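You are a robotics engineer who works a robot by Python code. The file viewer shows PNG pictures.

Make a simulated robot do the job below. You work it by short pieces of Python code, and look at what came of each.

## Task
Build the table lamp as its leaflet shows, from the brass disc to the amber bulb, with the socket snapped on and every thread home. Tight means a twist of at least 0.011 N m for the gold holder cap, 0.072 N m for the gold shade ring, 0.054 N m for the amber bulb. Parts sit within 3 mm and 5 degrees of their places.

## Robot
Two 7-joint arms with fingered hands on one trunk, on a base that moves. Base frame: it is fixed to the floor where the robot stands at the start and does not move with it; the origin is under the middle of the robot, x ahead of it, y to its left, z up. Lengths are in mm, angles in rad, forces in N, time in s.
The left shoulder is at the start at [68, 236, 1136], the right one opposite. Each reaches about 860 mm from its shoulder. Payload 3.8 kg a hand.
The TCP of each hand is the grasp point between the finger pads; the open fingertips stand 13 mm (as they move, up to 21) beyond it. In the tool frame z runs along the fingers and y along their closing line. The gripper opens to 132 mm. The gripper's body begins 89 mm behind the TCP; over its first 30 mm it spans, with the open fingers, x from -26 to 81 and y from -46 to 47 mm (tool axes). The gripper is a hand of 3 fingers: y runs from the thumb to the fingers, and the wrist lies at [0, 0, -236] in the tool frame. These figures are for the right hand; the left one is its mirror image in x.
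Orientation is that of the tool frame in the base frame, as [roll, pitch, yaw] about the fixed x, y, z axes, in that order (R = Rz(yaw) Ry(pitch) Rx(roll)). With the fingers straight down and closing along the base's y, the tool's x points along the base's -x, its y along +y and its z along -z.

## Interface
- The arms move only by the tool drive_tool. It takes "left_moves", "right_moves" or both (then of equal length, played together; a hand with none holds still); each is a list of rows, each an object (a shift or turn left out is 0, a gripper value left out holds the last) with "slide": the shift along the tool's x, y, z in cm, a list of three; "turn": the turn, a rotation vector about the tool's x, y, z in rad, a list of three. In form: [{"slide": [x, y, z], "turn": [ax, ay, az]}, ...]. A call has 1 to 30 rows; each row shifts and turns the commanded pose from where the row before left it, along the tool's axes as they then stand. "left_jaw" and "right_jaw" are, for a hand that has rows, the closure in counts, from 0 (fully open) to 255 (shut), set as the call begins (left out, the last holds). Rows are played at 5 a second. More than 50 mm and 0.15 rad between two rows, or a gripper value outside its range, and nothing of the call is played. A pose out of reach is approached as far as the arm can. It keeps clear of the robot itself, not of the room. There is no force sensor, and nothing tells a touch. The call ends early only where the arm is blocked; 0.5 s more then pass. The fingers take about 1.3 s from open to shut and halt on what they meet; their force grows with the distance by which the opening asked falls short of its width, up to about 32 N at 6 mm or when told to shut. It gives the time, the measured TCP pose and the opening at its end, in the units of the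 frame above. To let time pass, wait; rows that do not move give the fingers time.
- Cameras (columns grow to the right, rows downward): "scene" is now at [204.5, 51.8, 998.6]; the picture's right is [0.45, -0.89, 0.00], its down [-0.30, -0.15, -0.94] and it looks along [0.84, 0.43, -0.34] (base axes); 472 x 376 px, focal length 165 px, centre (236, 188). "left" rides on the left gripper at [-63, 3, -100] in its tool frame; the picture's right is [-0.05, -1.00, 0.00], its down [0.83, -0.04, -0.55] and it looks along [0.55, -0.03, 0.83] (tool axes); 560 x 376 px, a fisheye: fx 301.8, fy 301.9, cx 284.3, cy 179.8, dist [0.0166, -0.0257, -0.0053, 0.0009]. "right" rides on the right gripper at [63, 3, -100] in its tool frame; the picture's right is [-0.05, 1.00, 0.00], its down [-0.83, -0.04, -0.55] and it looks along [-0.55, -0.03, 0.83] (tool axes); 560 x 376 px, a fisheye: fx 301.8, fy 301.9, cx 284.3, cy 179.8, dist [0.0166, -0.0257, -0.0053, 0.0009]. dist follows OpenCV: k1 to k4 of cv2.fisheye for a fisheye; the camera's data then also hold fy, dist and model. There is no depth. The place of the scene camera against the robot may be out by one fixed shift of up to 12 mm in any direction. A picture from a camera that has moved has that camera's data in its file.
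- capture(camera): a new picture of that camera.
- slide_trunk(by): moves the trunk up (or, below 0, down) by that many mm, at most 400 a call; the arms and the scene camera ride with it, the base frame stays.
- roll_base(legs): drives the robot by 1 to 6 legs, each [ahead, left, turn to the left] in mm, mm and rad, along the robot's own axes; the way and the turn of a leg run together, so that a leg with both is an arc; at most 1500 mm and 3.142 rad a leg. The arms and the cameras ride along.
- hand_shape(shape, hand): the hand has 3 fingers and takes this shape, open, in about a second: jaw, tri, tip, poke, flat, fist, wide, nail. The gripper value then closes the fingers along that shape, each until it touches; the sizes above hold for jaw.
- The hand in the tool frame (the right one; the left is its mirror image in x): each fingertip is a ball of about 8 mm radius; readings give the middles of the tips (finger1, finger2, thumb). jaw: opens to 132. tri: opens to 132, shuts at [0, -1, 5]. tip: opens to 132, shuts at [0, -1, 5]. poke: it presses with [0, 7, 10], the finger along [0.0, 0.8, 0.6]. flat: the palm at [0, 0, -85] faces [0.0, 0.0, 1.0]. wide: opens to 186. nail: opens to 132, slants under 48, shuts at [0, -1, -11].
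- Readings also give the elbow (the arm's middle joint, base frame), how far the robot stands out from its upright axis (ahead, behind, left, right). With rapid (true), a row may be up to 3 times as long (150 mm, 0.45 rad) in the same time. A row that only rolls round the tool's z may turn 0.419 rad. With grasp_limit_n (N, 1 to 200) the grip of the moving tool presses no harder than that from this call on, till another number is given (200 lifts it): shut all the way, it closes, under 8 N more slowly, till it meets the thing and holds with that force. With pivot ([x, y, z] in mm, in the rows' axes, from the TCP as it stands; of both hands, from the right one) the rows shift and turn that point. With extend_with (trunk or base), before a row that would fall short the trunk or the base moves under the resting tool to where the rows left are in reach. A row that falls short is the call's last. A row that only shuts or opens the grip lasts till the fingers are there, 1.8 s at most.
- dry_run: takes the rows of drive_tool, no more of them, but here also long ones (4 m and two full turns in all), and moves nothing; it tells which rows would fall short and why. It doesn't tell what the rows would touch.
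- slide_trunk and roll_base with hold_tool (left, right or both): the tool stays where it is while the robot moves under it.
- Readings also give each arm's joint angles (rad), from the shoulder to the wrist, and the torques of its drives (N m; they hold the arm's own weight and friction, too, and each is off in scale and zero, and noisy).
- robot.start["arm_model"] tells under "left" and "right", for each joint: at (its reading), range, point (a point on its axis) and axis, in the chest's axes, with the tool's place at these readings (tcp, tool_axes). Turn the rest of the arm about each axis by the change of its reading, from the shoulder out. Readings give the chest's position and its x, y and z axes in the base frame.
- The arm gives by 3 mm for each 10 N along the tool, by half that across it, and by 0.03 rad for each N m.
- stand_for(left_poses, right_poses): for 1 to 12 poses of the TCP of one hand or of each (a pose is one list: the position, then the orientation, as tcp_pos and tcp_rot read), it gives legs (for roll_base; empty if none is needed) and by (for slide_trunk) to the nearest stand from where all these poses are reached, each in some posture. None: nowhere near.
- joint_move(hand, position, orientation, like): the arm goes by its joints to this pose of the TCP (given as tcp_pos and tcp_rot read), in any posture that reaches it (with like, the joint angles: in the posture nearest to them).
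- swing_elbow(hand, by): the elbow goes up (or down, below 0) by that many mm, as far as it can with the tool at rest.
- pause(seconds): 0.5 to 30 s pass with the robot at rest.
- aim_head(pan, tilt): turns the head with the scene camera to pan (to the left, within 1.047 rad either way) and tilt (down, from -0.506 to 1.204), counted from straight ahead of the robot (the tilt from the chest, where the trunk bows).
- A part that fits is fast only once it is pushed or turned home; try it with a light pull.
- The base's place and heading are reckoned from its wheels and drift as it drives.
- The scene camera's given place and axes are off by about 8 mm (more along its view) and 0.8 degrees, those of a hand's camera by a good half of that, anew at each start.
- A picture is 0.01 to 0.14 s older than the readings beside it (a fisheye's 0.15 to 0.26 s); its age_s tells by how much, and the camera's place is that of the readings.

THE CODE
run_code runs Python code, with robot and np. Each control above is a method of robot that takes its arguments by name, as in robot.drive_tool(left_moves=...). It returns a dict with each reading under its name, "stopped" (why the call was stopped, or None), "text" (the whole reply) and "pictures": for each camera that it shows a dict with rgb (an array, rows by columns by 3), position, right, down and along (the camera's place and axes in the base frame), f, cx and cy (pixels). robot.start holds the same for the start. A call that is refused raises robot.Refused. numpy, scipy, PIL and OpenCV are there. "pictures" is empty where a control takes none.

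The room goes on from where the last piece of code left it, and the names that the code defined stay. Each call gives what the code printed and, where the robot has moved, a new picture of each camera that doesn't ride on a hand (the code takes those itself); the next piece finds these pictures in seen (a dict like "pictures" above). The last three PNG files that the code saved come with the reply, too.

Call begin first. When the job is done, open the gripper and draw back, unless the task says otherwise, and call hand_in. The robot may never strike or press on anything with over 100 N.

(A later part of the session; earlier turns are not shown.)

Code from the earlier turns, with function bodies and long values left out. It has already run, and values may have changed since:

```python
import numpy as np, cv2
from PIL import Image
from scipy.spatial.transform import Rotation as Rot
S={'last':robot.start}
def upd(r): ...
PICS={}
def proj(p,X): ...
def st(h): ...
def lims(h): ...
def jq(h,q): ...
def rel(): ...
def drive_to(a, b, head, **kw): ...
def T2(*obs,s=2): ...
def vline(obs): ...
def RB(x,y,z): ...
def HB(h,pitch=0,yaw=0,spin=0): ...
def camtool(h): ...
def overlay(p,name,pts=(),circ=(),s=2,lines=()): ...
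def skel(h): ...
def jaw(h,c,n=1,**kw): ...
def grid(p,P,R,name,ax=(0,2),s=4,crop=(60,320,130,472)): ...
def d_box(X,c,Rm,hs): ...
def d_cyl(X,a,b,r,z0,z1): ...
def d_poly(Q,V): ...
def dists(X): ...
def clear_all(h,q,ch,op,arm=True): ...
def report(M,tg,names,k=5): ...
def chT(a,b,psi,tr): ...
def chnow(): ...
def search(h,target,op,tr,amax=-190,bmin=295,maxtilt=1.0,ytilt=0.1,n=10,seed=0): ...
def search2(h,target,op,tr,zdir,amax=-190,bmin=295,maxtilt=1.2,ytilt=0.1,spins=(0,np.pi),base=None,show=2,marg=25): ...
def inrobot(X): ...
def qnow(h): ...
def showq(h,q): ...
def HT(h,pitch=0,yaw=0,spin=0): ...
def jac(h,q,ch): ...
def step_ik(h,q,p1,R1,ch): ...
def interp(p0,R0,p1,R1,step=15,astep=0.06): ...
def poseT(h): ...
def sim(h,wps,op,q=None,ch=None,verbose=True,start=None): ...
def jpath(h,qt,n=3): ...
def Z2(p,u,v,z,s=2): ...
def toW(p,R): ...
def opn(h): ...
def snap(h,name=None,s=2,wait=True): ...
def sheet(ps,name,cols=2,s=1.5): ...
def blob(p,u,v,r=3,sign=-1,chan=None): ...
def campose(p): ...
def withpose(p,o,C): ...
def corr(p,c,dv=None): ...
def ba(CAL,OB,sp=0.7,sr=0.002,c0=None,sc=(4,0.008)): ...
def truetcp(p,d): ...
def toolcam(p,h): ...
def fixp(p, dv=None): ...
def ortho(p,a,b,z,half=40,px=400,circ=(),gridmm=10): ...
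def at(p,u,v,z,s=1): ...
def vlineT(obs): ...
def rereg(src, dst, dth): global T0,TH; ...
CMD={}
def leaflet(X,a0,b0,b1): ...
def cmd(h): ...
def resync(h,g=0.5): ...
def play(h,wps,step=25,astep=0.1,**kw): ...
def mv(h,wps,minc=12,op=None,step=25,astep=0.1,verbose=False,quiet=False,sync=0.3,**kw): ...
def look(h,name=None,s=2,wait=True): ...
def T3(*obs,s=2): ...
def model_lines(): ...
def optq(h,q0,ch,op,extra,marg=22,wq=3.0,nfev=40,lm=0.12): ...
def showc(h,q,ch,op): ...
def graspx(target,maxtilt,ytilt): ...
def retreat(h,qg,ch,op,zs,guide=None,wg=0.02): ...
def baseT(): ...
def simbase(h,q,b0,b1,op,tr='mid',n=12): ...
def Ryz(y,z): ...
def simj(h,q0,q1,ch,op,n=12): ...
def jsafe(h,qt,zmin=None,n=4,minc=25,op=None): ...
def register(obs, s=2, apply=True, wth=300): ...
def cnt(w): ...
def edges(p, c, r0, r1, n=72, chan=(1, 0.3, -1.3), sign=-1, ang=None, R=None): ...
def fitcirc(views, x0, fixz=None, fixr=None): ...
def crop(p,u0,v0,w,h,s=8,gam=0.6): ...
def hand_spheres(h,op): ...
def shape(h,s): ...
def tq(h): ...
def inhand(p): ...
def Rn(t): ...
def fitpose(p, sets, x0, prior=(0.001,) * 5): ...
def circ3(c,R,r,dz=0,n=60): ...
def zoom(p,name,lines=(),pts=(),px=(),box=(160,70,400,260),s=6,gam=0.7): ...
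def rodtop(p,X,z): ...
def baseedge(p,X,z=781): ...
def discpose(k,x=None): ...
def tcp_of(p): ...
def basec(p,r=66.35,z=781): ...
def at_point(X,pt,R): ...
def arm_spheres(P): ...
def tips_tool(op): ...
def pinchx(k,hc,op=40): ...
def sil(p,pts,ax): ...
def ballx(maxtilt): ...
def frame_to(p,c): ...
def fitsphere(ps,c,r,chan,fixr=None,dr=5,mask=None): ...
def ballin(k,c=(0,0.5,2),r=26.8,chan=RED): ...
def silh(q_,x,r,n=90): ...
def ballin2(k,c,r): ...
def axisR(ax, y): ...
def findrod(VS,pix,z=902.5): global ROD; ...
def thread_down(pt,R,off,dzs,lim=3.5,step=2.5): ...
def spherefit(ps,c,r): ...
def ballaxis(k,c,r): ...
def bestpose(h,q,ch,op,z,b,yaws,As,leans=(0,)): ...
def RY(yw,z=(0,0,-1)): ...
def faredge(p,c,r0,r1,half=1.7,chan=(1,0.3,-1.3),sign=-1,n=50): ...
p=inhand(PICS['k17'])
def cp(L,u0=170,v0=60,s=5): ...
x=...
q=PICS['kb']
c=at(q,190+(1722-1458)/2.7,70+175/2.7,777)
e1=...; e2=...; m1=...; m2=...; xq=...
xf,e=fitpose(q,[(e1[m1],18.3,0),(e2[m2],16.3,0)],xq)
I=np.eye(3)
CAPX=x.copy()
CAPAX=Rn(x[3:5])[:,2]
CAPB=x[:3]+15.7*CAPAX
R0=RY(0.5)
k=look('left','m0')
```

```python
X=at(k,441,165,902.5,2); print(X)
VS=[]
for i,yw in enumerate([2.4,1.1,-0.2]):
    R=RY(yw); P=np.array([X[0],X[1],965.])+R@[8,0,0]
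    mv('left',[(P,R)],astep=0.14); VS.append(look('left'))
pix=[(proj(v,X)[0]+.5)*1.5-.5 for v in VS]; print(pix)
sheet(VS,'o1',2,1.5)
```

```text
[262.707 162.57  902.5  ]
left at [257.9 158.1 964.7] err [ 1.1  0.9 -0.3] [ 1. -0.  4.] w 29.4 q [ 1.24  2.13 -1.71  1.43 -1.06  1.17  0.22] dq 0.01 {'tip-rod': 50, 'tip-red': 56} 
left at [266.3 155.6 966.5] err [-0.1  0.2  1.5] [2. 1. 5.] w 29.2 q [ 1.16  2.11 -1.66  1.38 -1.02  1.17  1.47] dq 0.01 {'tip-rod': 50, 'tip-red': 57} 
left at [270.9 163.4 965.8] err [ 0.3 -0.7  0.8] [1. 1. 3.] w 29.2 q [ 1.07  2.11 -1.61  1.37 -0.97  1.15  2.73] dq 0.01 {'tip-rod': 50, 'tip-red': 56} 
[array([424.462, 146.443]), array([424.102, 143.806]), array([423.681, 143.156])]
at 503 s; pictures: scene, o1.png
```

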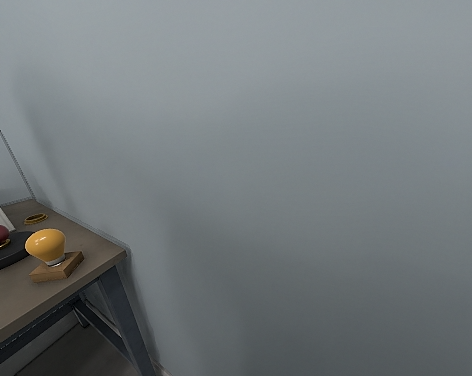

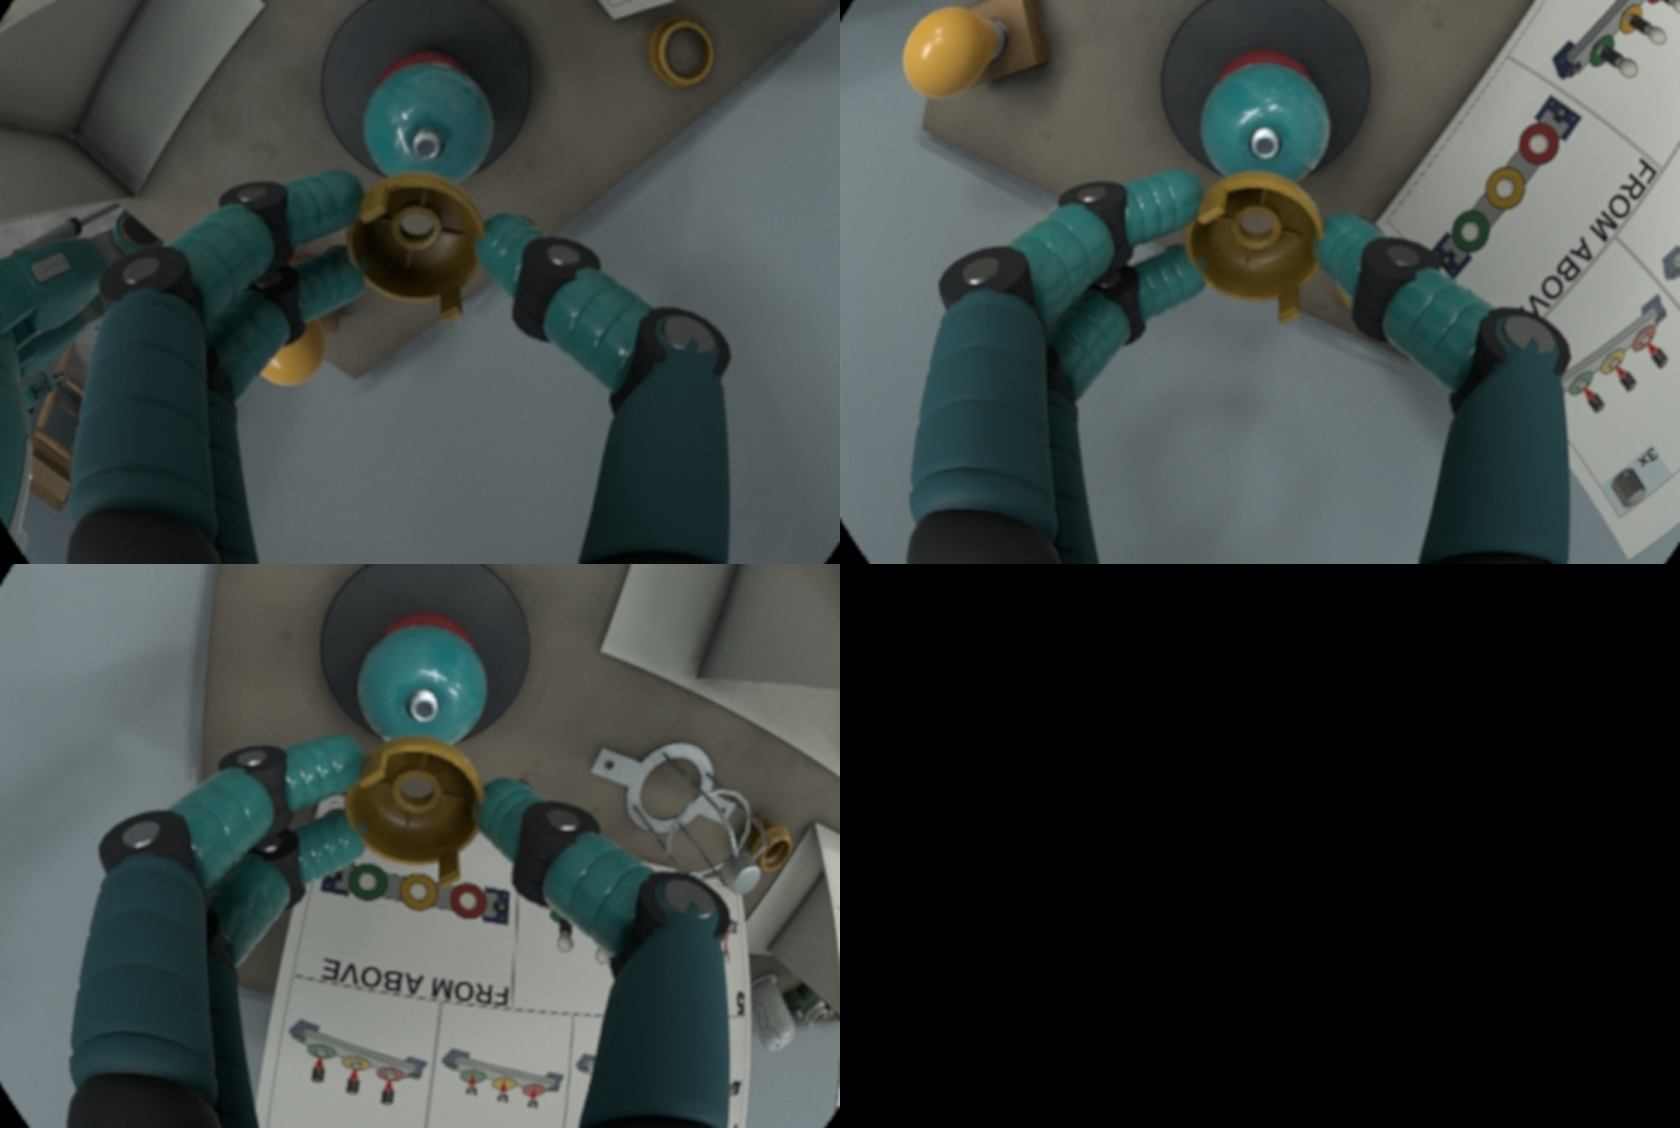

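```python
findrod(VS,[(426,146),(425,144),(423,143)])
def capfit(k,x):
    p=inhand(k)
    for it in range(3):
        R=Rn(x[3:5])
        e1=edges(p,x[:3],17,20,n=120,R=R,chan=(1,0.3,-1.3)); e2=edges(p,x[:3],15,17.5,n=120,R=R,chan=(1,1,1),sign=1)
        e3=edges(p,x[:3]+9.4*R[:,2],6,8.3,n=40,R=R,chan=(1,1,1),sign=-1)
        a1=np.degrees(e1[:,3]); a2=np.degrees(e2[:,3]); a3=np.degrees(e3[:,3])
        m1=((a1>290)|(a1<45)|((a1>70)&(a1<95)))&~((a1>310)&(a1<345)); m2=(a2>160)&(a2<250)
        x,e=fitpose(p,[(e1[m1],18.3,0),(e2[m2],16.3,0),(e3,7.1,9.4)],x)
    R=Rn(x[3:5]); zoom(p,'o2',lines=[circ3(x[:3],R,18.3),circ3(x[:3],R,16.3),circ3(x[:3],R,5,15.7),circ3(x[:3],R,5,9.4),circ3(x[:3],R,7.1,9.4)],px=np.r_[e1[m1,:2],e2[m2,:2],e3[:,:2]],box=(210,95,350,225),s=6)
    return x,e
for k in [PICS['k17'],PICS['m0']]+VS:
    x,e=capfit(k,CAPX); print(x,e,x[:3]+15.7*Rn(x[3:5])[:,2])
```

```text
[262.695 162.1   902.5  ] (array([263.117, 162.383, 781.   ,  66.35 ]), np.float64(0.27))
[263.107 162.097 902.5  ] (array([263.179, 162.029, 781.   ,  66.35 ]), np.float64(0.22))
[263.259 162.884 902.5  ] (array([263.081, 162.761, 781.   ,  66.35 ]), np.float64(0.22))
rod [263.02 162.36 902.5 ] (array([262.877, 162.595, 904.073,   3.2  ]), np.float64(0.08))
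[ 0.345  1.623  2.735 -0.002 -0.017] 0.06 [ 0.081  1.647 18.433]
[ 0.004  1.061  2.081 -0.035  0.008] 0.09 [ 0.129  1.607 17.771]
[ 0.209  1.162  2.315 -0.036  0.026] 0.15 [ 0.614  1.722 18.   ]
[-0.086  1.517  1.771 -0.001 -0.017] 0.09 [-0.357  1.534 17.469]
[0.345 1.563 2.582 0.005 0.   ] 0.12 [ 0.347  1.491 18.281]
at 503 s; pictures: o2.png
```

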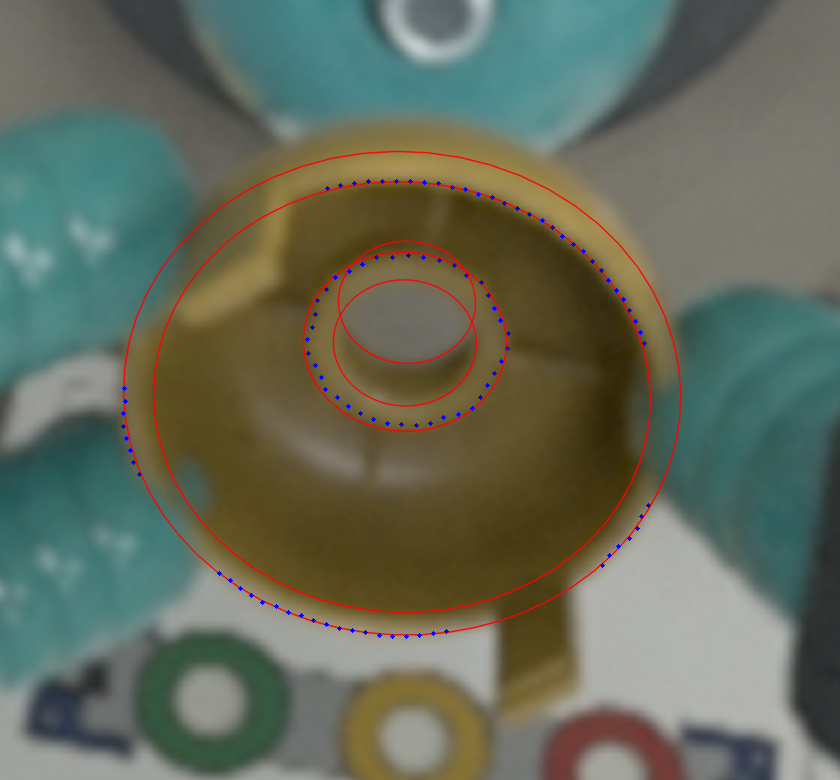

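```python
rereg(np.array([263.05,162.45]),np.array([259,158.3]),0.); CMD.clear(); ROD=np.array([259,158.3,903.5])
CAPB=np.array([0.15,1.55,18.0]); R0=RY(-0.3)
mv('left',[(at_point(ROD+[0,0,25],CAPB,R0),R0)],minc=0)
ks=[]
for dz in [12,6,3]:
    mv('left',[(at_point(ROD+[0,0,dz],CAPB,R0),R0)],step=4,minc=-8,sync=0.3)
    k=look('left'); P,R=poseT('left'); print(P+R@CAPB-ROD,tq('left'))
    zoom(k,'o2',lines=[circ3(ROD,np.eye(3),3.2),circ3(ROD,np.eye(3),5,-1)],box=(220,90,340,210),s=5); ks.append(np.array(Image.open('o2.png')))
sheet(ks,'o2',3,1)
```

```text
left at [258.8 157.8 946.5] err [ 0.4 -1.9  0. ] [ 1.  1. -0.] w 29.2 q [ 1.04  2.1  -1.62  1.41 -0.96  1.08  2.85] dq 0.01 {'tip-rod': 33, 'tip-red': 37} 
left at [256.5 157.9 934.4] err [-1.9 -1.9  0.9] [ 1.  1. -0.] w 29.2 q [ 1.03  2.09 -1.65  1.42 -0.96  1.04  2.85] dq 0.0 {'tip-rod': 21, 'tip-red': 23} 
[-1.791 -1.863 13.197] [ 2.82 10.71  4.15 -2.97  0.01 -0.06 -0.01]
left at [258.3 159.2 927.3] err [-0.1 -0.6 -0.2] [ 1.  1. -0.] w 29.2 q [ 1.02  2.08 -1.66  1.41 -0.95  1.03  2.84] dq 0.01 {'tip-rod': 17, 'tip-red': 17} 
[-0.275 -0.601  5.597] [ 2.58 10.32  4.08 -3.04  0.08  0.02  0.04]
left at [257.4 160.1 925.4] err [-1.   0.4  0.9] [ 1.  1. -0.] w 29.2 q [ 1.02  2.08 -1.66  1.42 -0.94  1.02  2.84] dq 0.01 {'tip-red': 16, 'tip-rod': 16} 
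[-0.945  0.49   3.897] [ 3.05  9.74  4.07 -3.22  0.01  0.03 -0.06]
at 508 s; pictures: scene, o2.png
```

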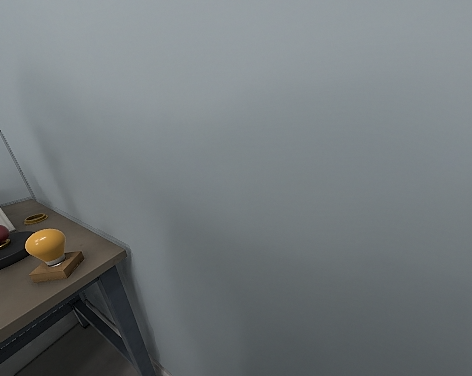

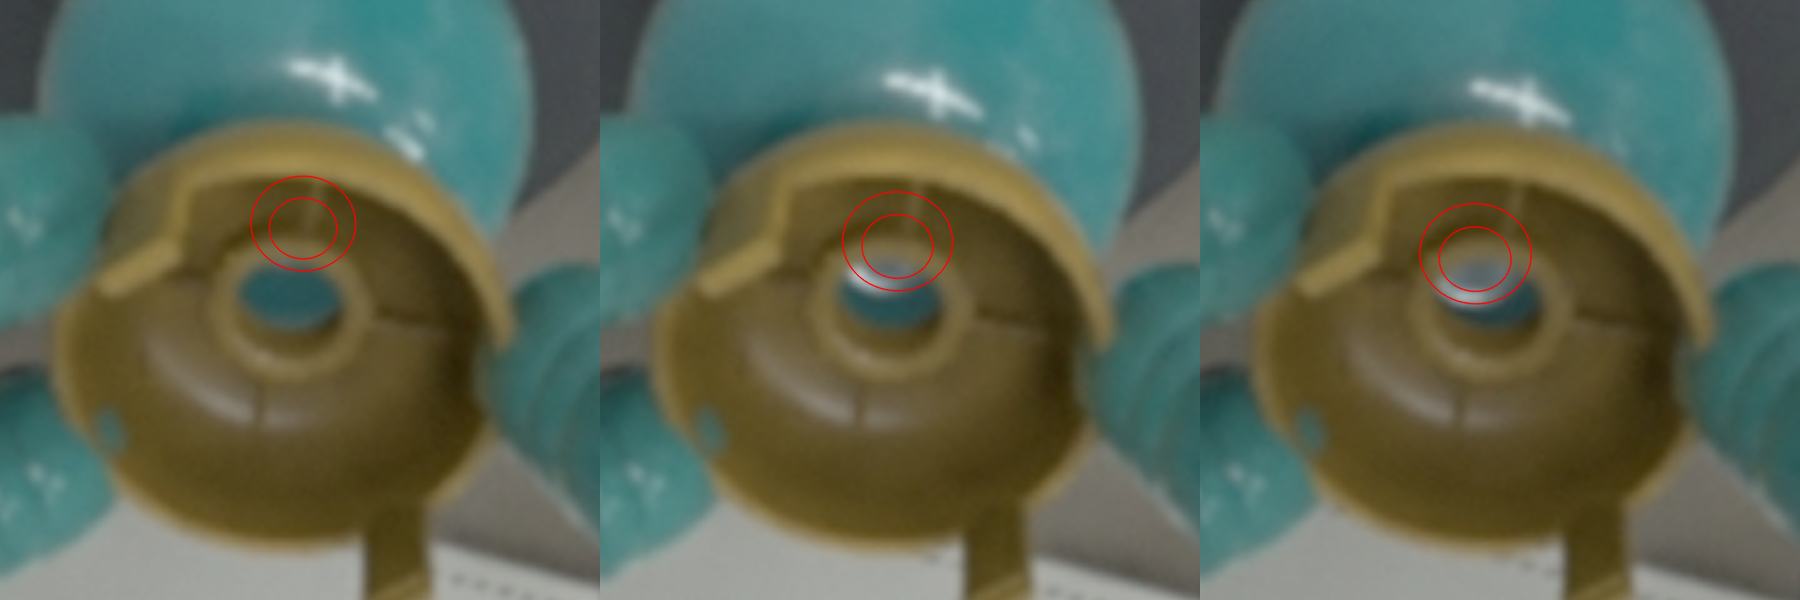

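```python
def capshot(k,s=5):
    zoom(k,'o2',lines=[circ3(ROD,np.eye(3),3.2),circ3(ROD,np.eye(3),5,-1)],box=(220,90,340,210),s=s); return np.array(Image.open('o2.png'))
ks=[]
for dz in [1,-1,-3]:
    mv('left',[(at_point(ROD+[0.5,-0.4,dz],CAPB,R0),R0)],step=4,minc=-8,sync=0)
    k=look('left'); P,R=poseT('left'); print(P+R@CAPB-ROD,tq('left')); ks.append(capshot(k))
sheet(ks,'o2',3,1)
```

```text
left at [260.1 158.3 922.9] err [ 1.2 -1.   0.4] [ 1.  1. -0.] w 29.2 q [ 1.01  2.07 -1.66  1.41 -0.94  1.02  2.83] dq 0.01 {'tip-red': 13, 'tip-rod': 13} 
[ 1.863 -1.158  1.597] [ 3.06 10.67  4.28 -3.23 -0.07 -0.01 -0.05]
left at [259.7 159.7 921.8] err [0.8 0.4 1.3] [ 1.  1. -0.] w 29.2 q [ 1.01  2.07 -1.66  1.41 -0.94  1.01  2.83] dq 0.01 {'tip-red': 12, 'tip-rod': 13} 
[1.261 0.121 0.097] [ 3.04 10.05  4.76 -3.37  0.01 -0.08 -0.1 ]
left at [259.  159.6 919. ] err [0.1 0.2 0.5] [-1.  1. -0.] w 29.1 q [ 1.01  2.07 -1.67  1.41 -0.94  1.    2.83] dq 0.01 {'tip-red': 10, 'tip-rod': 12} 
[ 0.445 -0.15  -2.599] [ 2.22 10.5   3.46 -2.03 -0.04  0.4  -0.05]
at 511 s; pictures: scene, o2.png
```

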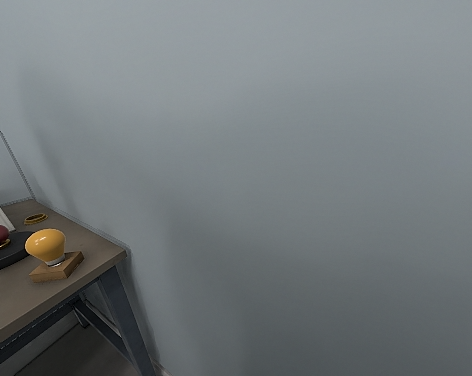

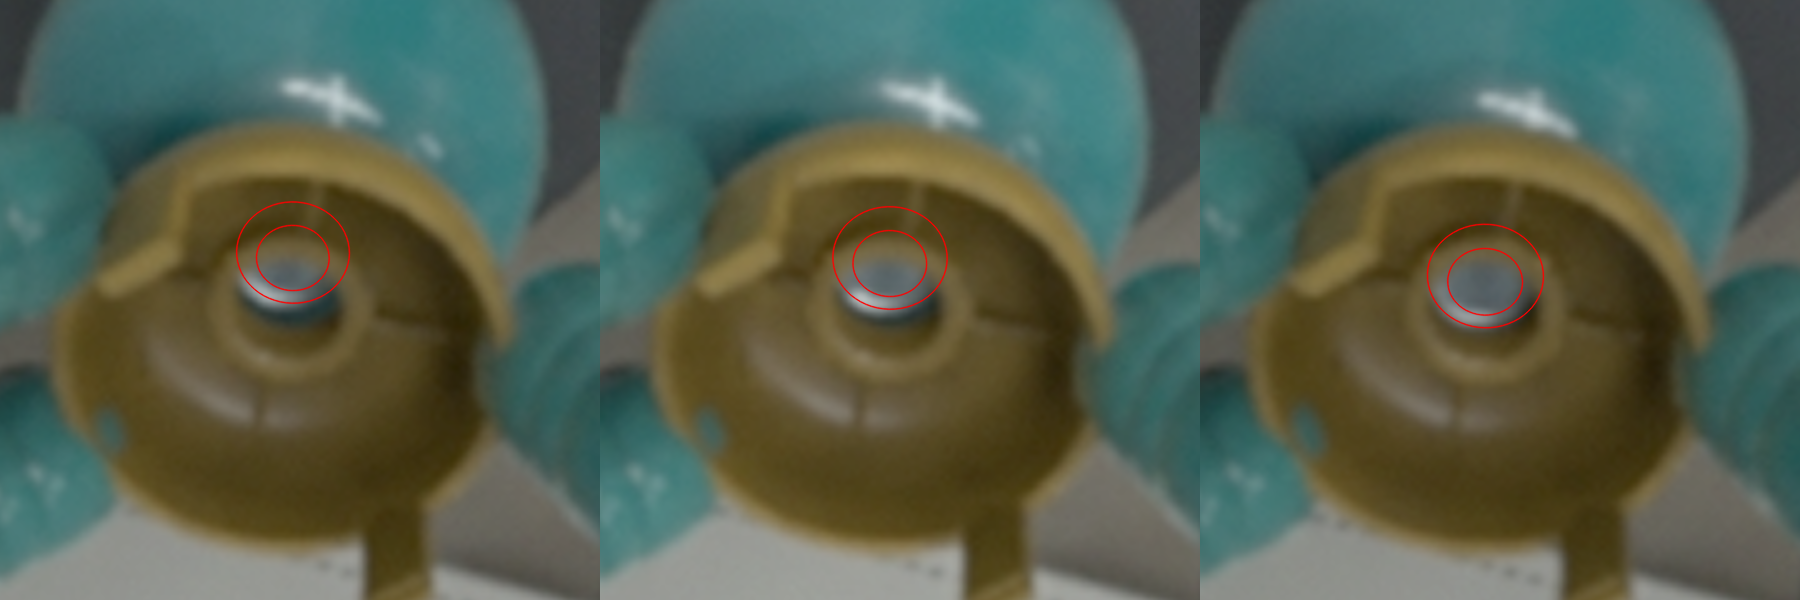

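```python
def tqavg(h,n=4):
    T=[]
    for i in range(n):
        upd(robot.pause(seconds=0.5)); T.append(tq(h))
    return np.mean(T,0),np.std(T,0)
LOG=[]
def screw(yaws,pt,C,dzf,shot,minc=-10,astep=0.13):
    ks=[]
    for yw in yaws:
        R=RY(yw); y0=SCR['yaw']; n=max(1,int(np.ceil(abs(yw-y0)/astep)))
        wps=[(at_point(C+[0,0,dzf(t)],pt,RY(t)),RY(t)) for t in np.linspace(y0,yw,n+1)[1:]]
        mv('left',wps,step=10,astep=astep+0.01,minc=minc,sync=0,quiet=True); SCR['yaw']=yw
        k=look('left'); P,Rm=poseT('left'); er=1000*Rot.from_matrix(Rm@R.T).as_rotvec()
        print(round(yw,2),'pos',(P+Rm@pt-C).round(1),'cmd dz',round(dzf(yw),1),'rot',er.round(),'tq',tq('left'),'w',S['last']['left_grip_width'],'q7',qnow('left')[6].round(2))
        LOG.append((yw,k)); ks.append(shot(k))
    return ks
SCR={'yaw':-0.3}
def shot1(k): return crop(k,200,10,160,210,3,0.65)
ks=screw([0.2,0.7,1.2,1.7],CAPB,ROD+[0.3,-0.2,0],lambda t:-3.5-0.15*t,shot1); sheet(ks,'o2',4,1)
```

```text
0.2 pos [ 0.2 -0.9 -5. ] cmd dz -3.5 rot [-5. -7. -1.] tq [ 1.32 11.24  2.4  -3.47 -0.4   0.7  -0.05] w 29.1 q7 2.33
0.7 pos [ 0.5 -1.  -4.1] cmd dz -3.6 rot [-7. -1. -3.] tq [ 2.25 11.4   3.89 -2.5  -0.18  0.86 -0.05] w 29.1 q7 1.83
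1.2 pos [ 0.  -0.8 -4.1] cmd dz -3.7 rot [-4. -4. -6.] tq [ 1.85  9.84  3.64 -3.06 -0.09  0.85 -0.02] w 29.1 q7 1.33
1.7 pos [ 0.7 -1.2 -4.8] cmd dz -3.8 rot [-8.  3. -5.] tq [ 1.69 10.81  3.45 -3.03 -0.43  0.64  0.01] w 28.7 q7 0.82
at 518 s; pictures: scene, o2.png
```

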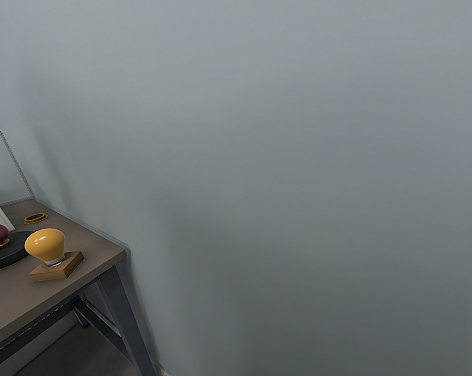

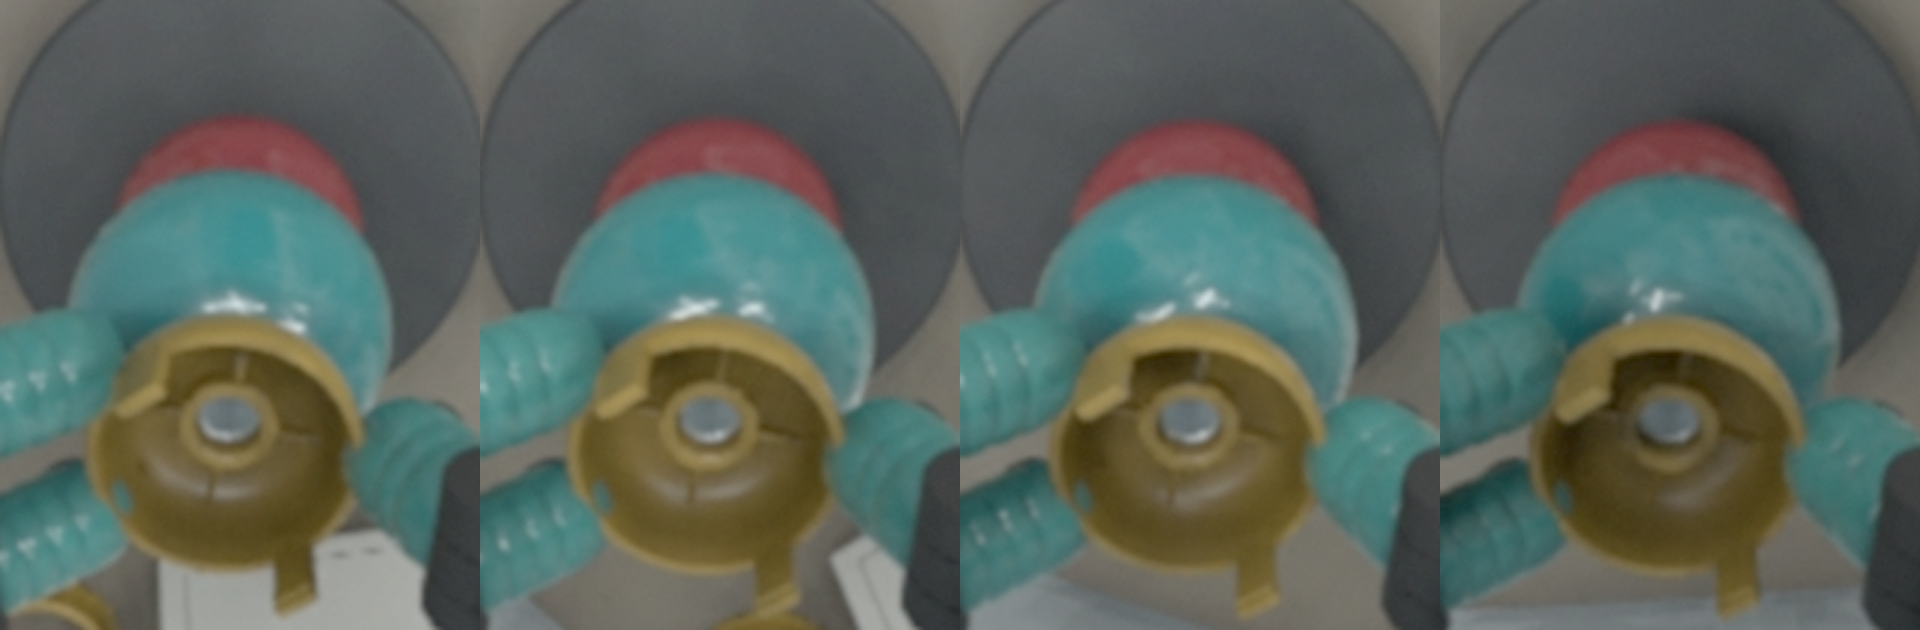

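```python
ks=screw([2.2,2.7,3.2,3.7],CAPB,ROD+[0.3,-0.5,0],lambda t:-4.6-0.2*(t-1.7),shot1); sheet(ks,'o2',4,1)
```

```text
2.2 pos [ 0.1 -0.3 -4.3] cmd dz -4.7 rot [-6. -4. -5.] tq [ 2.08 10.28  2.67 -3.45 -0.46  0.59 -0.07] w 29.0 q7 0.34
2.7 pos [ 0.3  0.  -3.7] cmd dz -4.8 rot [-2.  2. -4.] tq [ 2.28 10.18  3.03 -3.74 -0.55  0.1   0.01] w 29.0 q7 -0.17
3.2 pos [ 0.8 -0.  -4.5] cmd dz -4.9 rot [ 3. -0. -6.] tq [ 2.    9.18  3.41 -4.11 -0.48  0.08  0.01] w 29.0 q7 -0.65
3.7 pos [-0.5  0.1 -4.7] cmd dz -5.0 rot [-0. -1. -3.] tq [ 2.81  8.19  4.65 -3.24 -0.07 -0.02 -0.04] w 29.0 q7 -1.14
at 525 s; pictures: scene, o2.png
```

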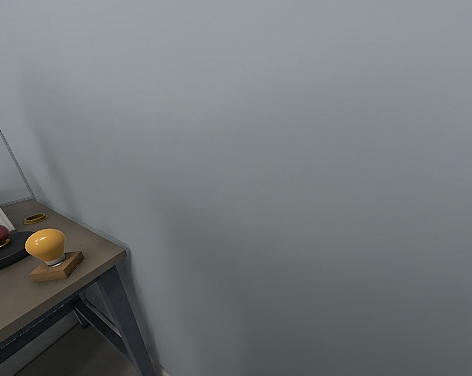

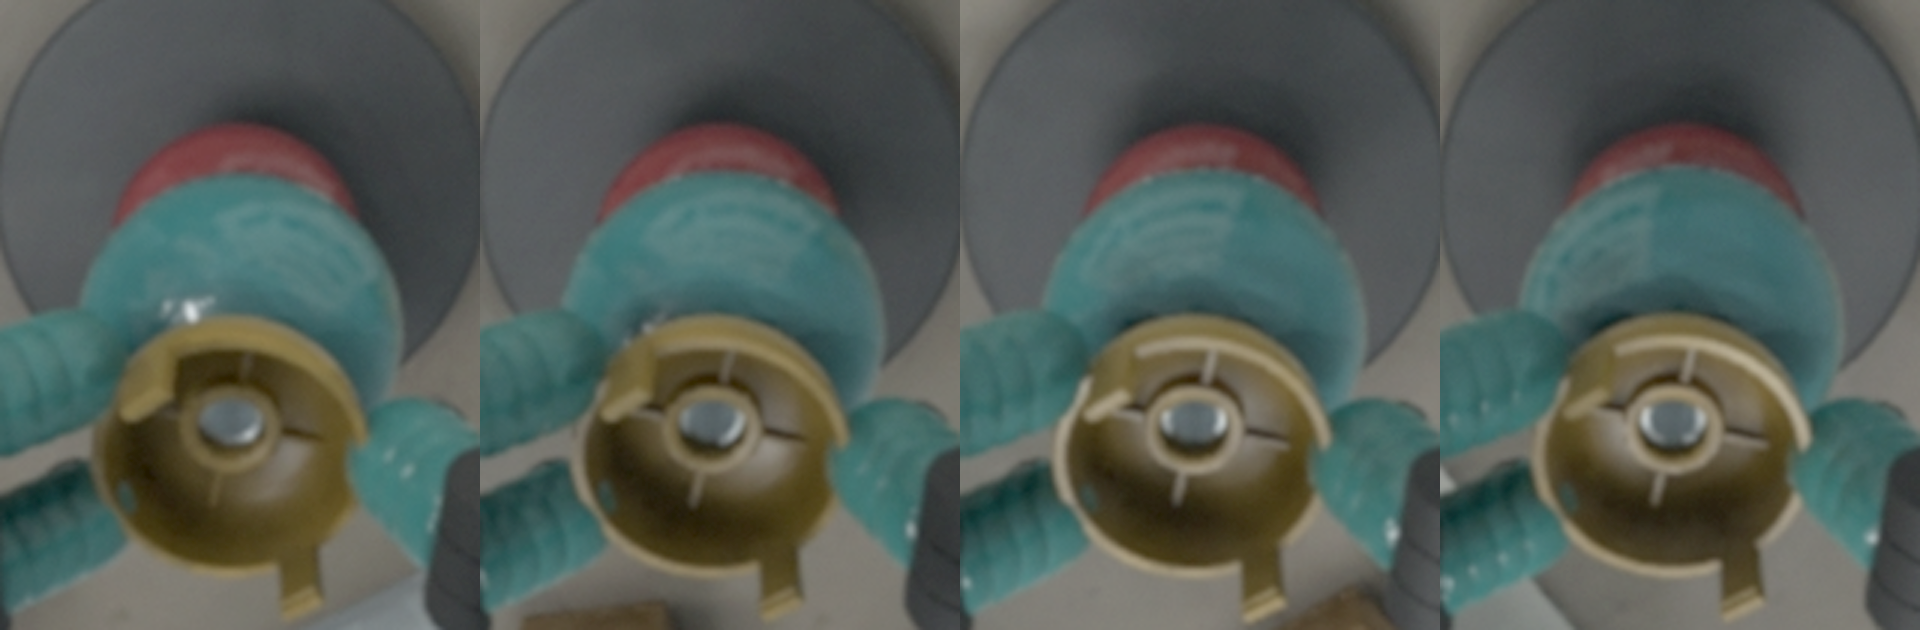

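```python
ks=screw([4.15,4.6,5.0,5.4],CAPB,ROD+[0.2,-0.2,0],lambda t:-5.0-0.2*(t-3.7),shot1); sheet(ks,'o2',4,1)
```

```text
4.15 pos [ 0.5  1.  -4.7] cmd dz -5.1 rot [ 1.  1. -2.] tq [ 2.05  9.05  3.9  -3.28 -0.42  0.48 -0.1 ] w 29.0 q7 -1.59
4.6 pos [ 0.2  1.3 -4.3] cmd dz -5.2 rot [-5.  0. -2.] tq [ 2.2   8.19  3.9  -4.   -0.5   0.44 -0.01] w 28.9 q7 -2.03
5.0 pos [-0.2  0.1 -4. ] cmd dz -5.3 rot [-8. -2. -3.] tq [ 2.    8.09  3.57 -3.43 -0.54  0.4   0.03] w 28.9 q7 -2.44
5.4 pos [-0.   0.2 -5.8] cmd dz -5.3 rot [-6.  2. -6.] tq [ 1.32  7.47  3.28 -3.57 -0.45  0.5   0.01] w 28.9 q7 -2.84
at 531 s; pictures: scene, o2.png
```

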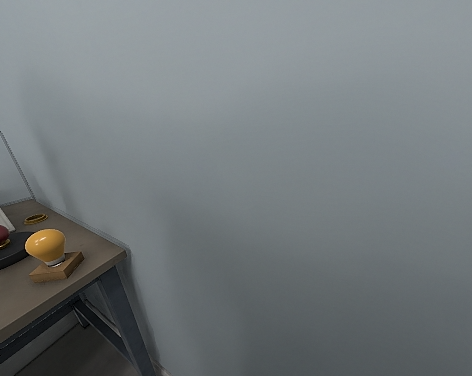

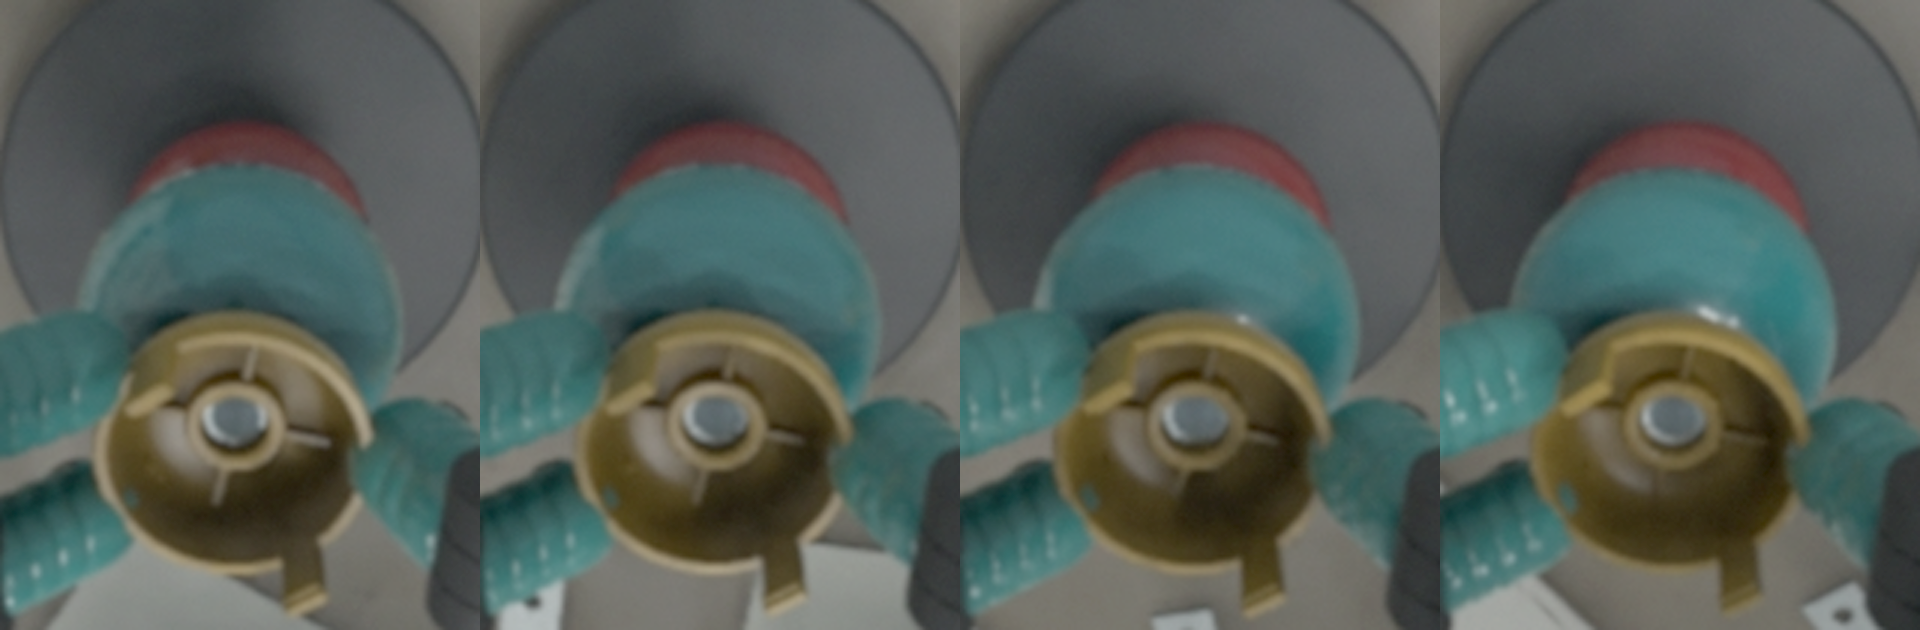

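```python
jaw('left',140,grasp_limit_n=8); print(S['last']['left_grip_width'])
k=look('left'); 
def capT(k,x0=None):
    x=np.array([ROD[0],ROD[1],914.5,0,0]) if x0 is None else x0
    Rq=tcp_of(k)[1]; t0=np.arctan2(Rq[1,0],Rq[0,0])
    for it in range(3):
        R=Rn(x[3:5])
        e1=edges(k,x[:3],17,20,n=120,R=R,chan=(1,0.3,-1.3)); e2=edges(k,x[:3],15,17.5,n=120,R=R,chan=(1,1,1),sign=1)
        a1=np.degrees(-(e1[:,3]-t0))%360; a2=np.degrees(-(e2[:,3]-t0))%360
        m1=((a1>270)|(a1<90)); m2=(a2>110)&(a2<250)
        x,e=fitpose(k,[(e1[m1],18.3,0),(e2[m2],16.3,0)],x,prior=(1e-3,1e-3,1e-3,10,10))
    return x,e
KS=[k]
ks=screw([3.8,2.0,-0.3],CAPB,ROD+[0,0,0],lambda t:0,shot1,astep=0.14); KS+=[l[1] for l in LOG[-3:]]
for k in KS: print(capT(k))
sheet([shot1(k) for k in KS],'o2',4,1)
```

```text
58.8
3.8 pos [1.5 0.7 0.9] cmd dz 0 rot [ 1. -5.  0.] tq [ 3.71  8.54  4.09 -2.79  0.06 -0.07 -0.12] w 58.6 q7 -1.23
2.0 pos [2.6 0.4 0.6] cmd dz 0 rot [ 2. -3. -2.] tq [ 3.54  8.57  4.71 -2.83 -0.01  0.05 -0.06] w 58.6 q7 0.55
-0.3 pos [ 1.2 -0.2  1.8] cmd dz 0 rot [-2. -2. -3.] tq [ 3.12 10.72  4.11 -2.76  0.02 -0.03 -0.09] w 58.6 q7 2.83
(array([259.887, 157.752, 914.956,   0.007,   0.   ]), np.float64(0.06))
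(array([259.216, 158.051, 916.497,   0.001,   0.006]), np.float64(0.05))
(array([259.25 , 157.661, 915.096,   0.001,   0.013]), np.float64(0.07))
(array([259.307, 157.607, 915.983,   0.01 ,   0.015]), np.float64(0.05))
at 544 s; pictures: scene, o2.png
```

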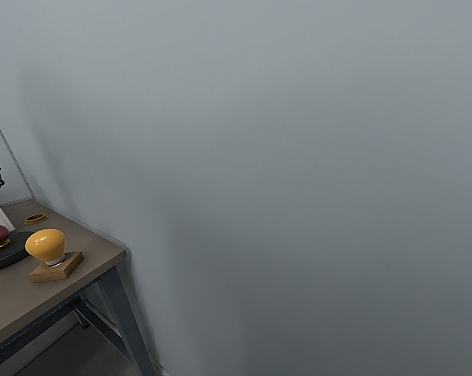

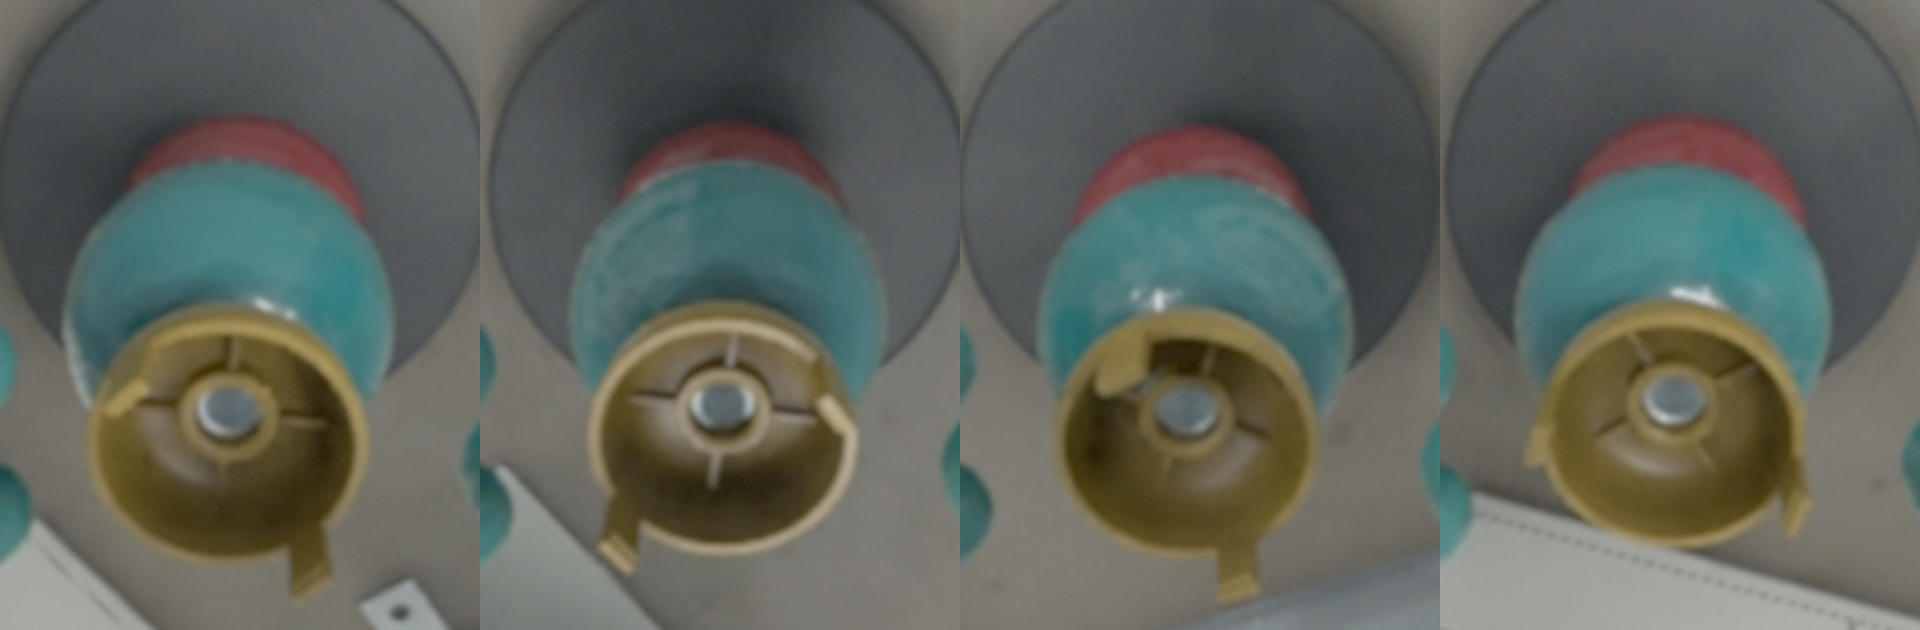

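```python
CAPREF=[KS[-1]]
CAXIS=np.array([259.2,157.9,903.5])
R=RY(-0.3); mv('left',[(at_point(CAXIS+[0,0,-4.2],CAPB,R),R)],step=3,minc=-8,sync=0)
jaw('left',255,n=3,grasp_limit_n=3); print(S['last']['left_grip_width'],tq('left'))
k0=look('left')
ks=[shot1(k0)]+screw([0.5,1.3,2.1,2.9,3.7,4.5,5.4],CAPB,CAXIS,lambda t:-4.4-0.16*(t+0.3),shot1); sheet(ks,'o2',4,1)
```

```text
left at [258.9 159.3 918.7] err [ 0.3 -0.1  1.4] [-4. -4. -4.] w 58.6 q [ 0.97  2.06 -1.64  1.41 -0.93  0.99  2.83] dq 0.0 {'tip-red': 11, 'fin-red': 22} 
30.3 [ 2.63 11.03  3.7  -3.41 -0.06  0.32 -0.01]
0.5 pos [ 1.1 -0.1 -1.8] cmd dz -4.5 rot [-2. -3. -4.] tq [ 2.78 10.7   3.63 -3.83 -0.38  0.24 -0.07] w 30.9 q7 2.03
1.3 pos [ 1.6  0.6 -3. ] cmd dz -4.7 rot [-2. -3. -4.] tq [ 2.3  10.54  3.24 -3.62 -0.58 -0.01 -0.05] w 30.5 q7 1.23
2.1 pos [-0.4  0.9 -3.9] cmd dz -4.8 rot [-6. -4. -3.] tq [ 2.9  10.03  4.07 -3.42 -0.13  0.09 -0.01] w 30.4 q7 0.44
2.9 pos [ 0.7 -0.1 -1.6] cmd dz -4.9 rot [-5. -3. -0.] tq [ 3.13  9.09  5.13 -3.87 -0.29 -0.02 -0.07] w 30.4 q7 -0.35
3.7 pos [ 0.4 -0.1 -2.6] cmd dz -5.0 rot [-5. -1. -3.] tq [ 2.22  7.85  3.13 -2.69 -0.06  0.58 -0.03] w 31.1 q7 -1.15
4.5 pos [ 0.5  0.5 -2.5] cmd dz -5.2 rot [-3. -5. -3.] tq [ 2.97  6.83  4.66 -2.99 -0.19 -0.2   0.05] w 29.8 q7 -1.93
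5.4 pos [ 1.9  1.9 -3.3] cmd dz -5.3 rot [-2. -1. -6.] tq [ 2.69  8.15  4.54 -4.03 -0.36 -0.06  0.02] w 30.3 q7 -2.84
at 564 s; pictures: scene, o2.png
```

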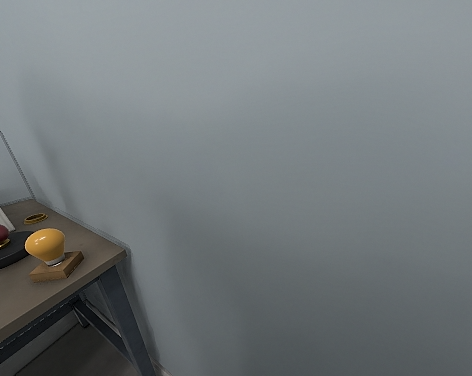

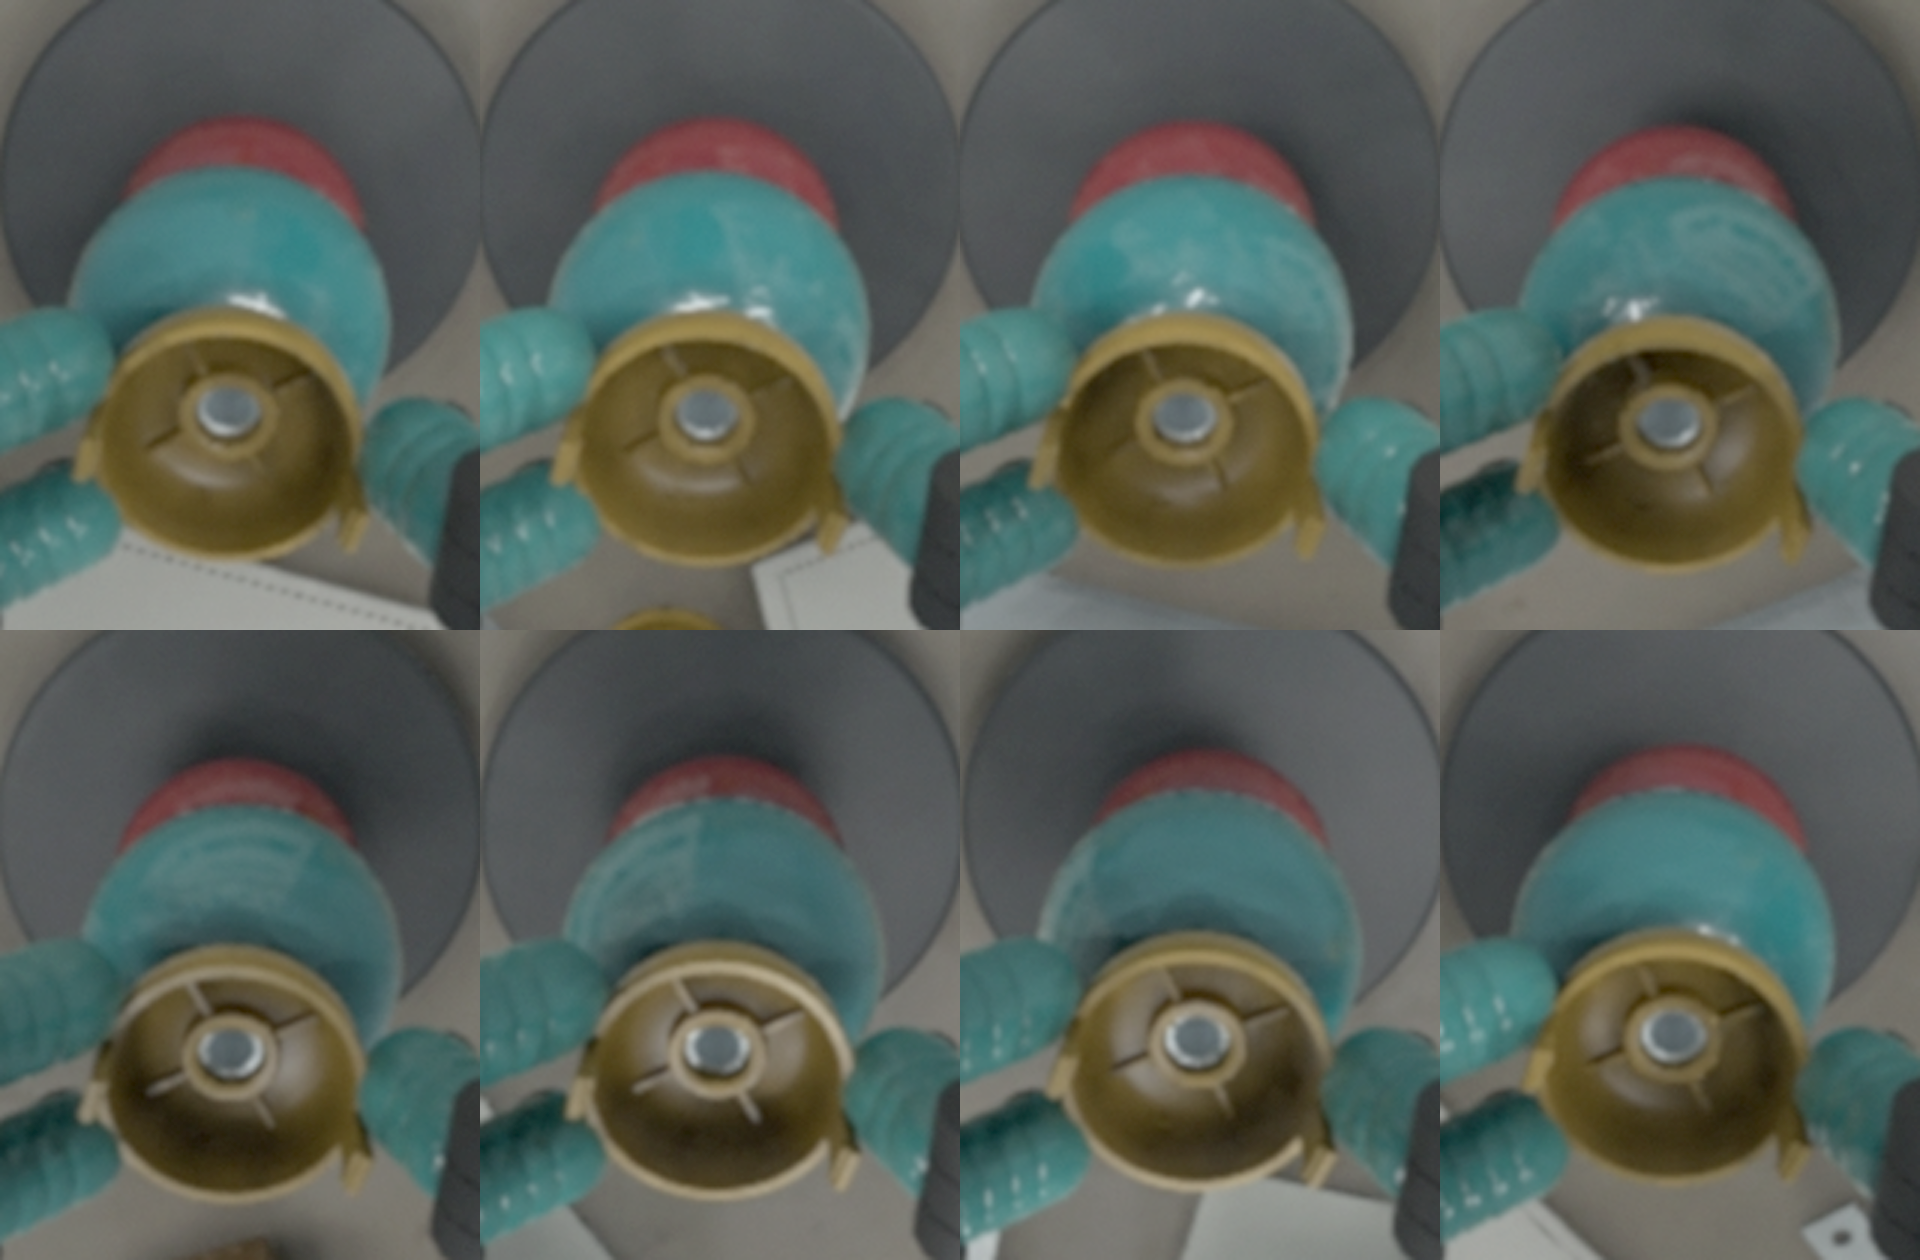

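```python
jaw('left',140,grasp_limit_n=8)
KS=[look('left')]
ks=screw([2.0,-0.3],CAPB,CAXIS,lambda t:-2,shot1,astep=0.14); KS+=[l[1] for l in LOG[-2:]]
CAPREF.append(KS[-1])
def rodrise(k):
    x,e=capT(k); c=x[:3].copy(); c[2]-=9.4
    e3=edges(k,c,6,8.3,n=40,chan=(1,1,1),sign=-1); xb,_=fitcirc([(k,e3)],[*c,7.0],fixz=c[2])
    r=np.array([c[0],c[1],c[2]-2.5])
    for it in range(3):
        e4=edges(k,r,2.0,4.2,n=36,chan=(-0.5,0.5,1),sign=1); xr,_=fitcirc([(k,e4)],[*r,3.2],fixz=r[2]); r=xr[:3]
    o=np.array(k['position']); d=r-o; u=d[:2]/np.linalg.norm(d[:2])
    def zon(cc): return o[2]+d[2]*((cc[:2]-o[:2])@u)/np.linalg.norm(d[:2])
    return round(x[2],1),round(zon(xb)-c[2],2),round(zon(x)-x[2],2),xr[3].round(2)
for k in CAPREF+KS: print(rodrise(k))
sheet([crop(k,240,110,80,80,10,0.7) for k in CAPREF],'o2',2,1)
```

```text
2.0 pos [-0.7  1.4  1. ] cmd dz -2 rot [-1. -4. -2.] tq [ 2.94  8.84  3.83 -2.92 -0.01  0.02 -0.1 ] w 58.8 q7 0.54
-0.3 pos [2.4 0.9 0.9] cmd dz -2 rot [-3. -5. -6.] tq [ 3.33 11.49  4.24 -3.26 -0.03  0.01 -0.09] w 58.8 q7 2.83
(np.float64(916.0), np.float64(-1.76), np.float64(-11.37), np.float64(2.49))
(np.float64(915.1), np.float64(-1.92), np.float64(-11.55), np.float64(2.98))
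(np.float64(914.5), np.float64(-2.14), np.float64(-11.51), np.float64(3.0))
(np.float64(914.0), np.float64(-1.65), np.float64(-11.32), np.float64(2.63))
(np.float64(915.1), np.float64(-1.92), np.float64(-11.55), np.float64(2.98))
at 576 s; pictures: scene, o2.png
```

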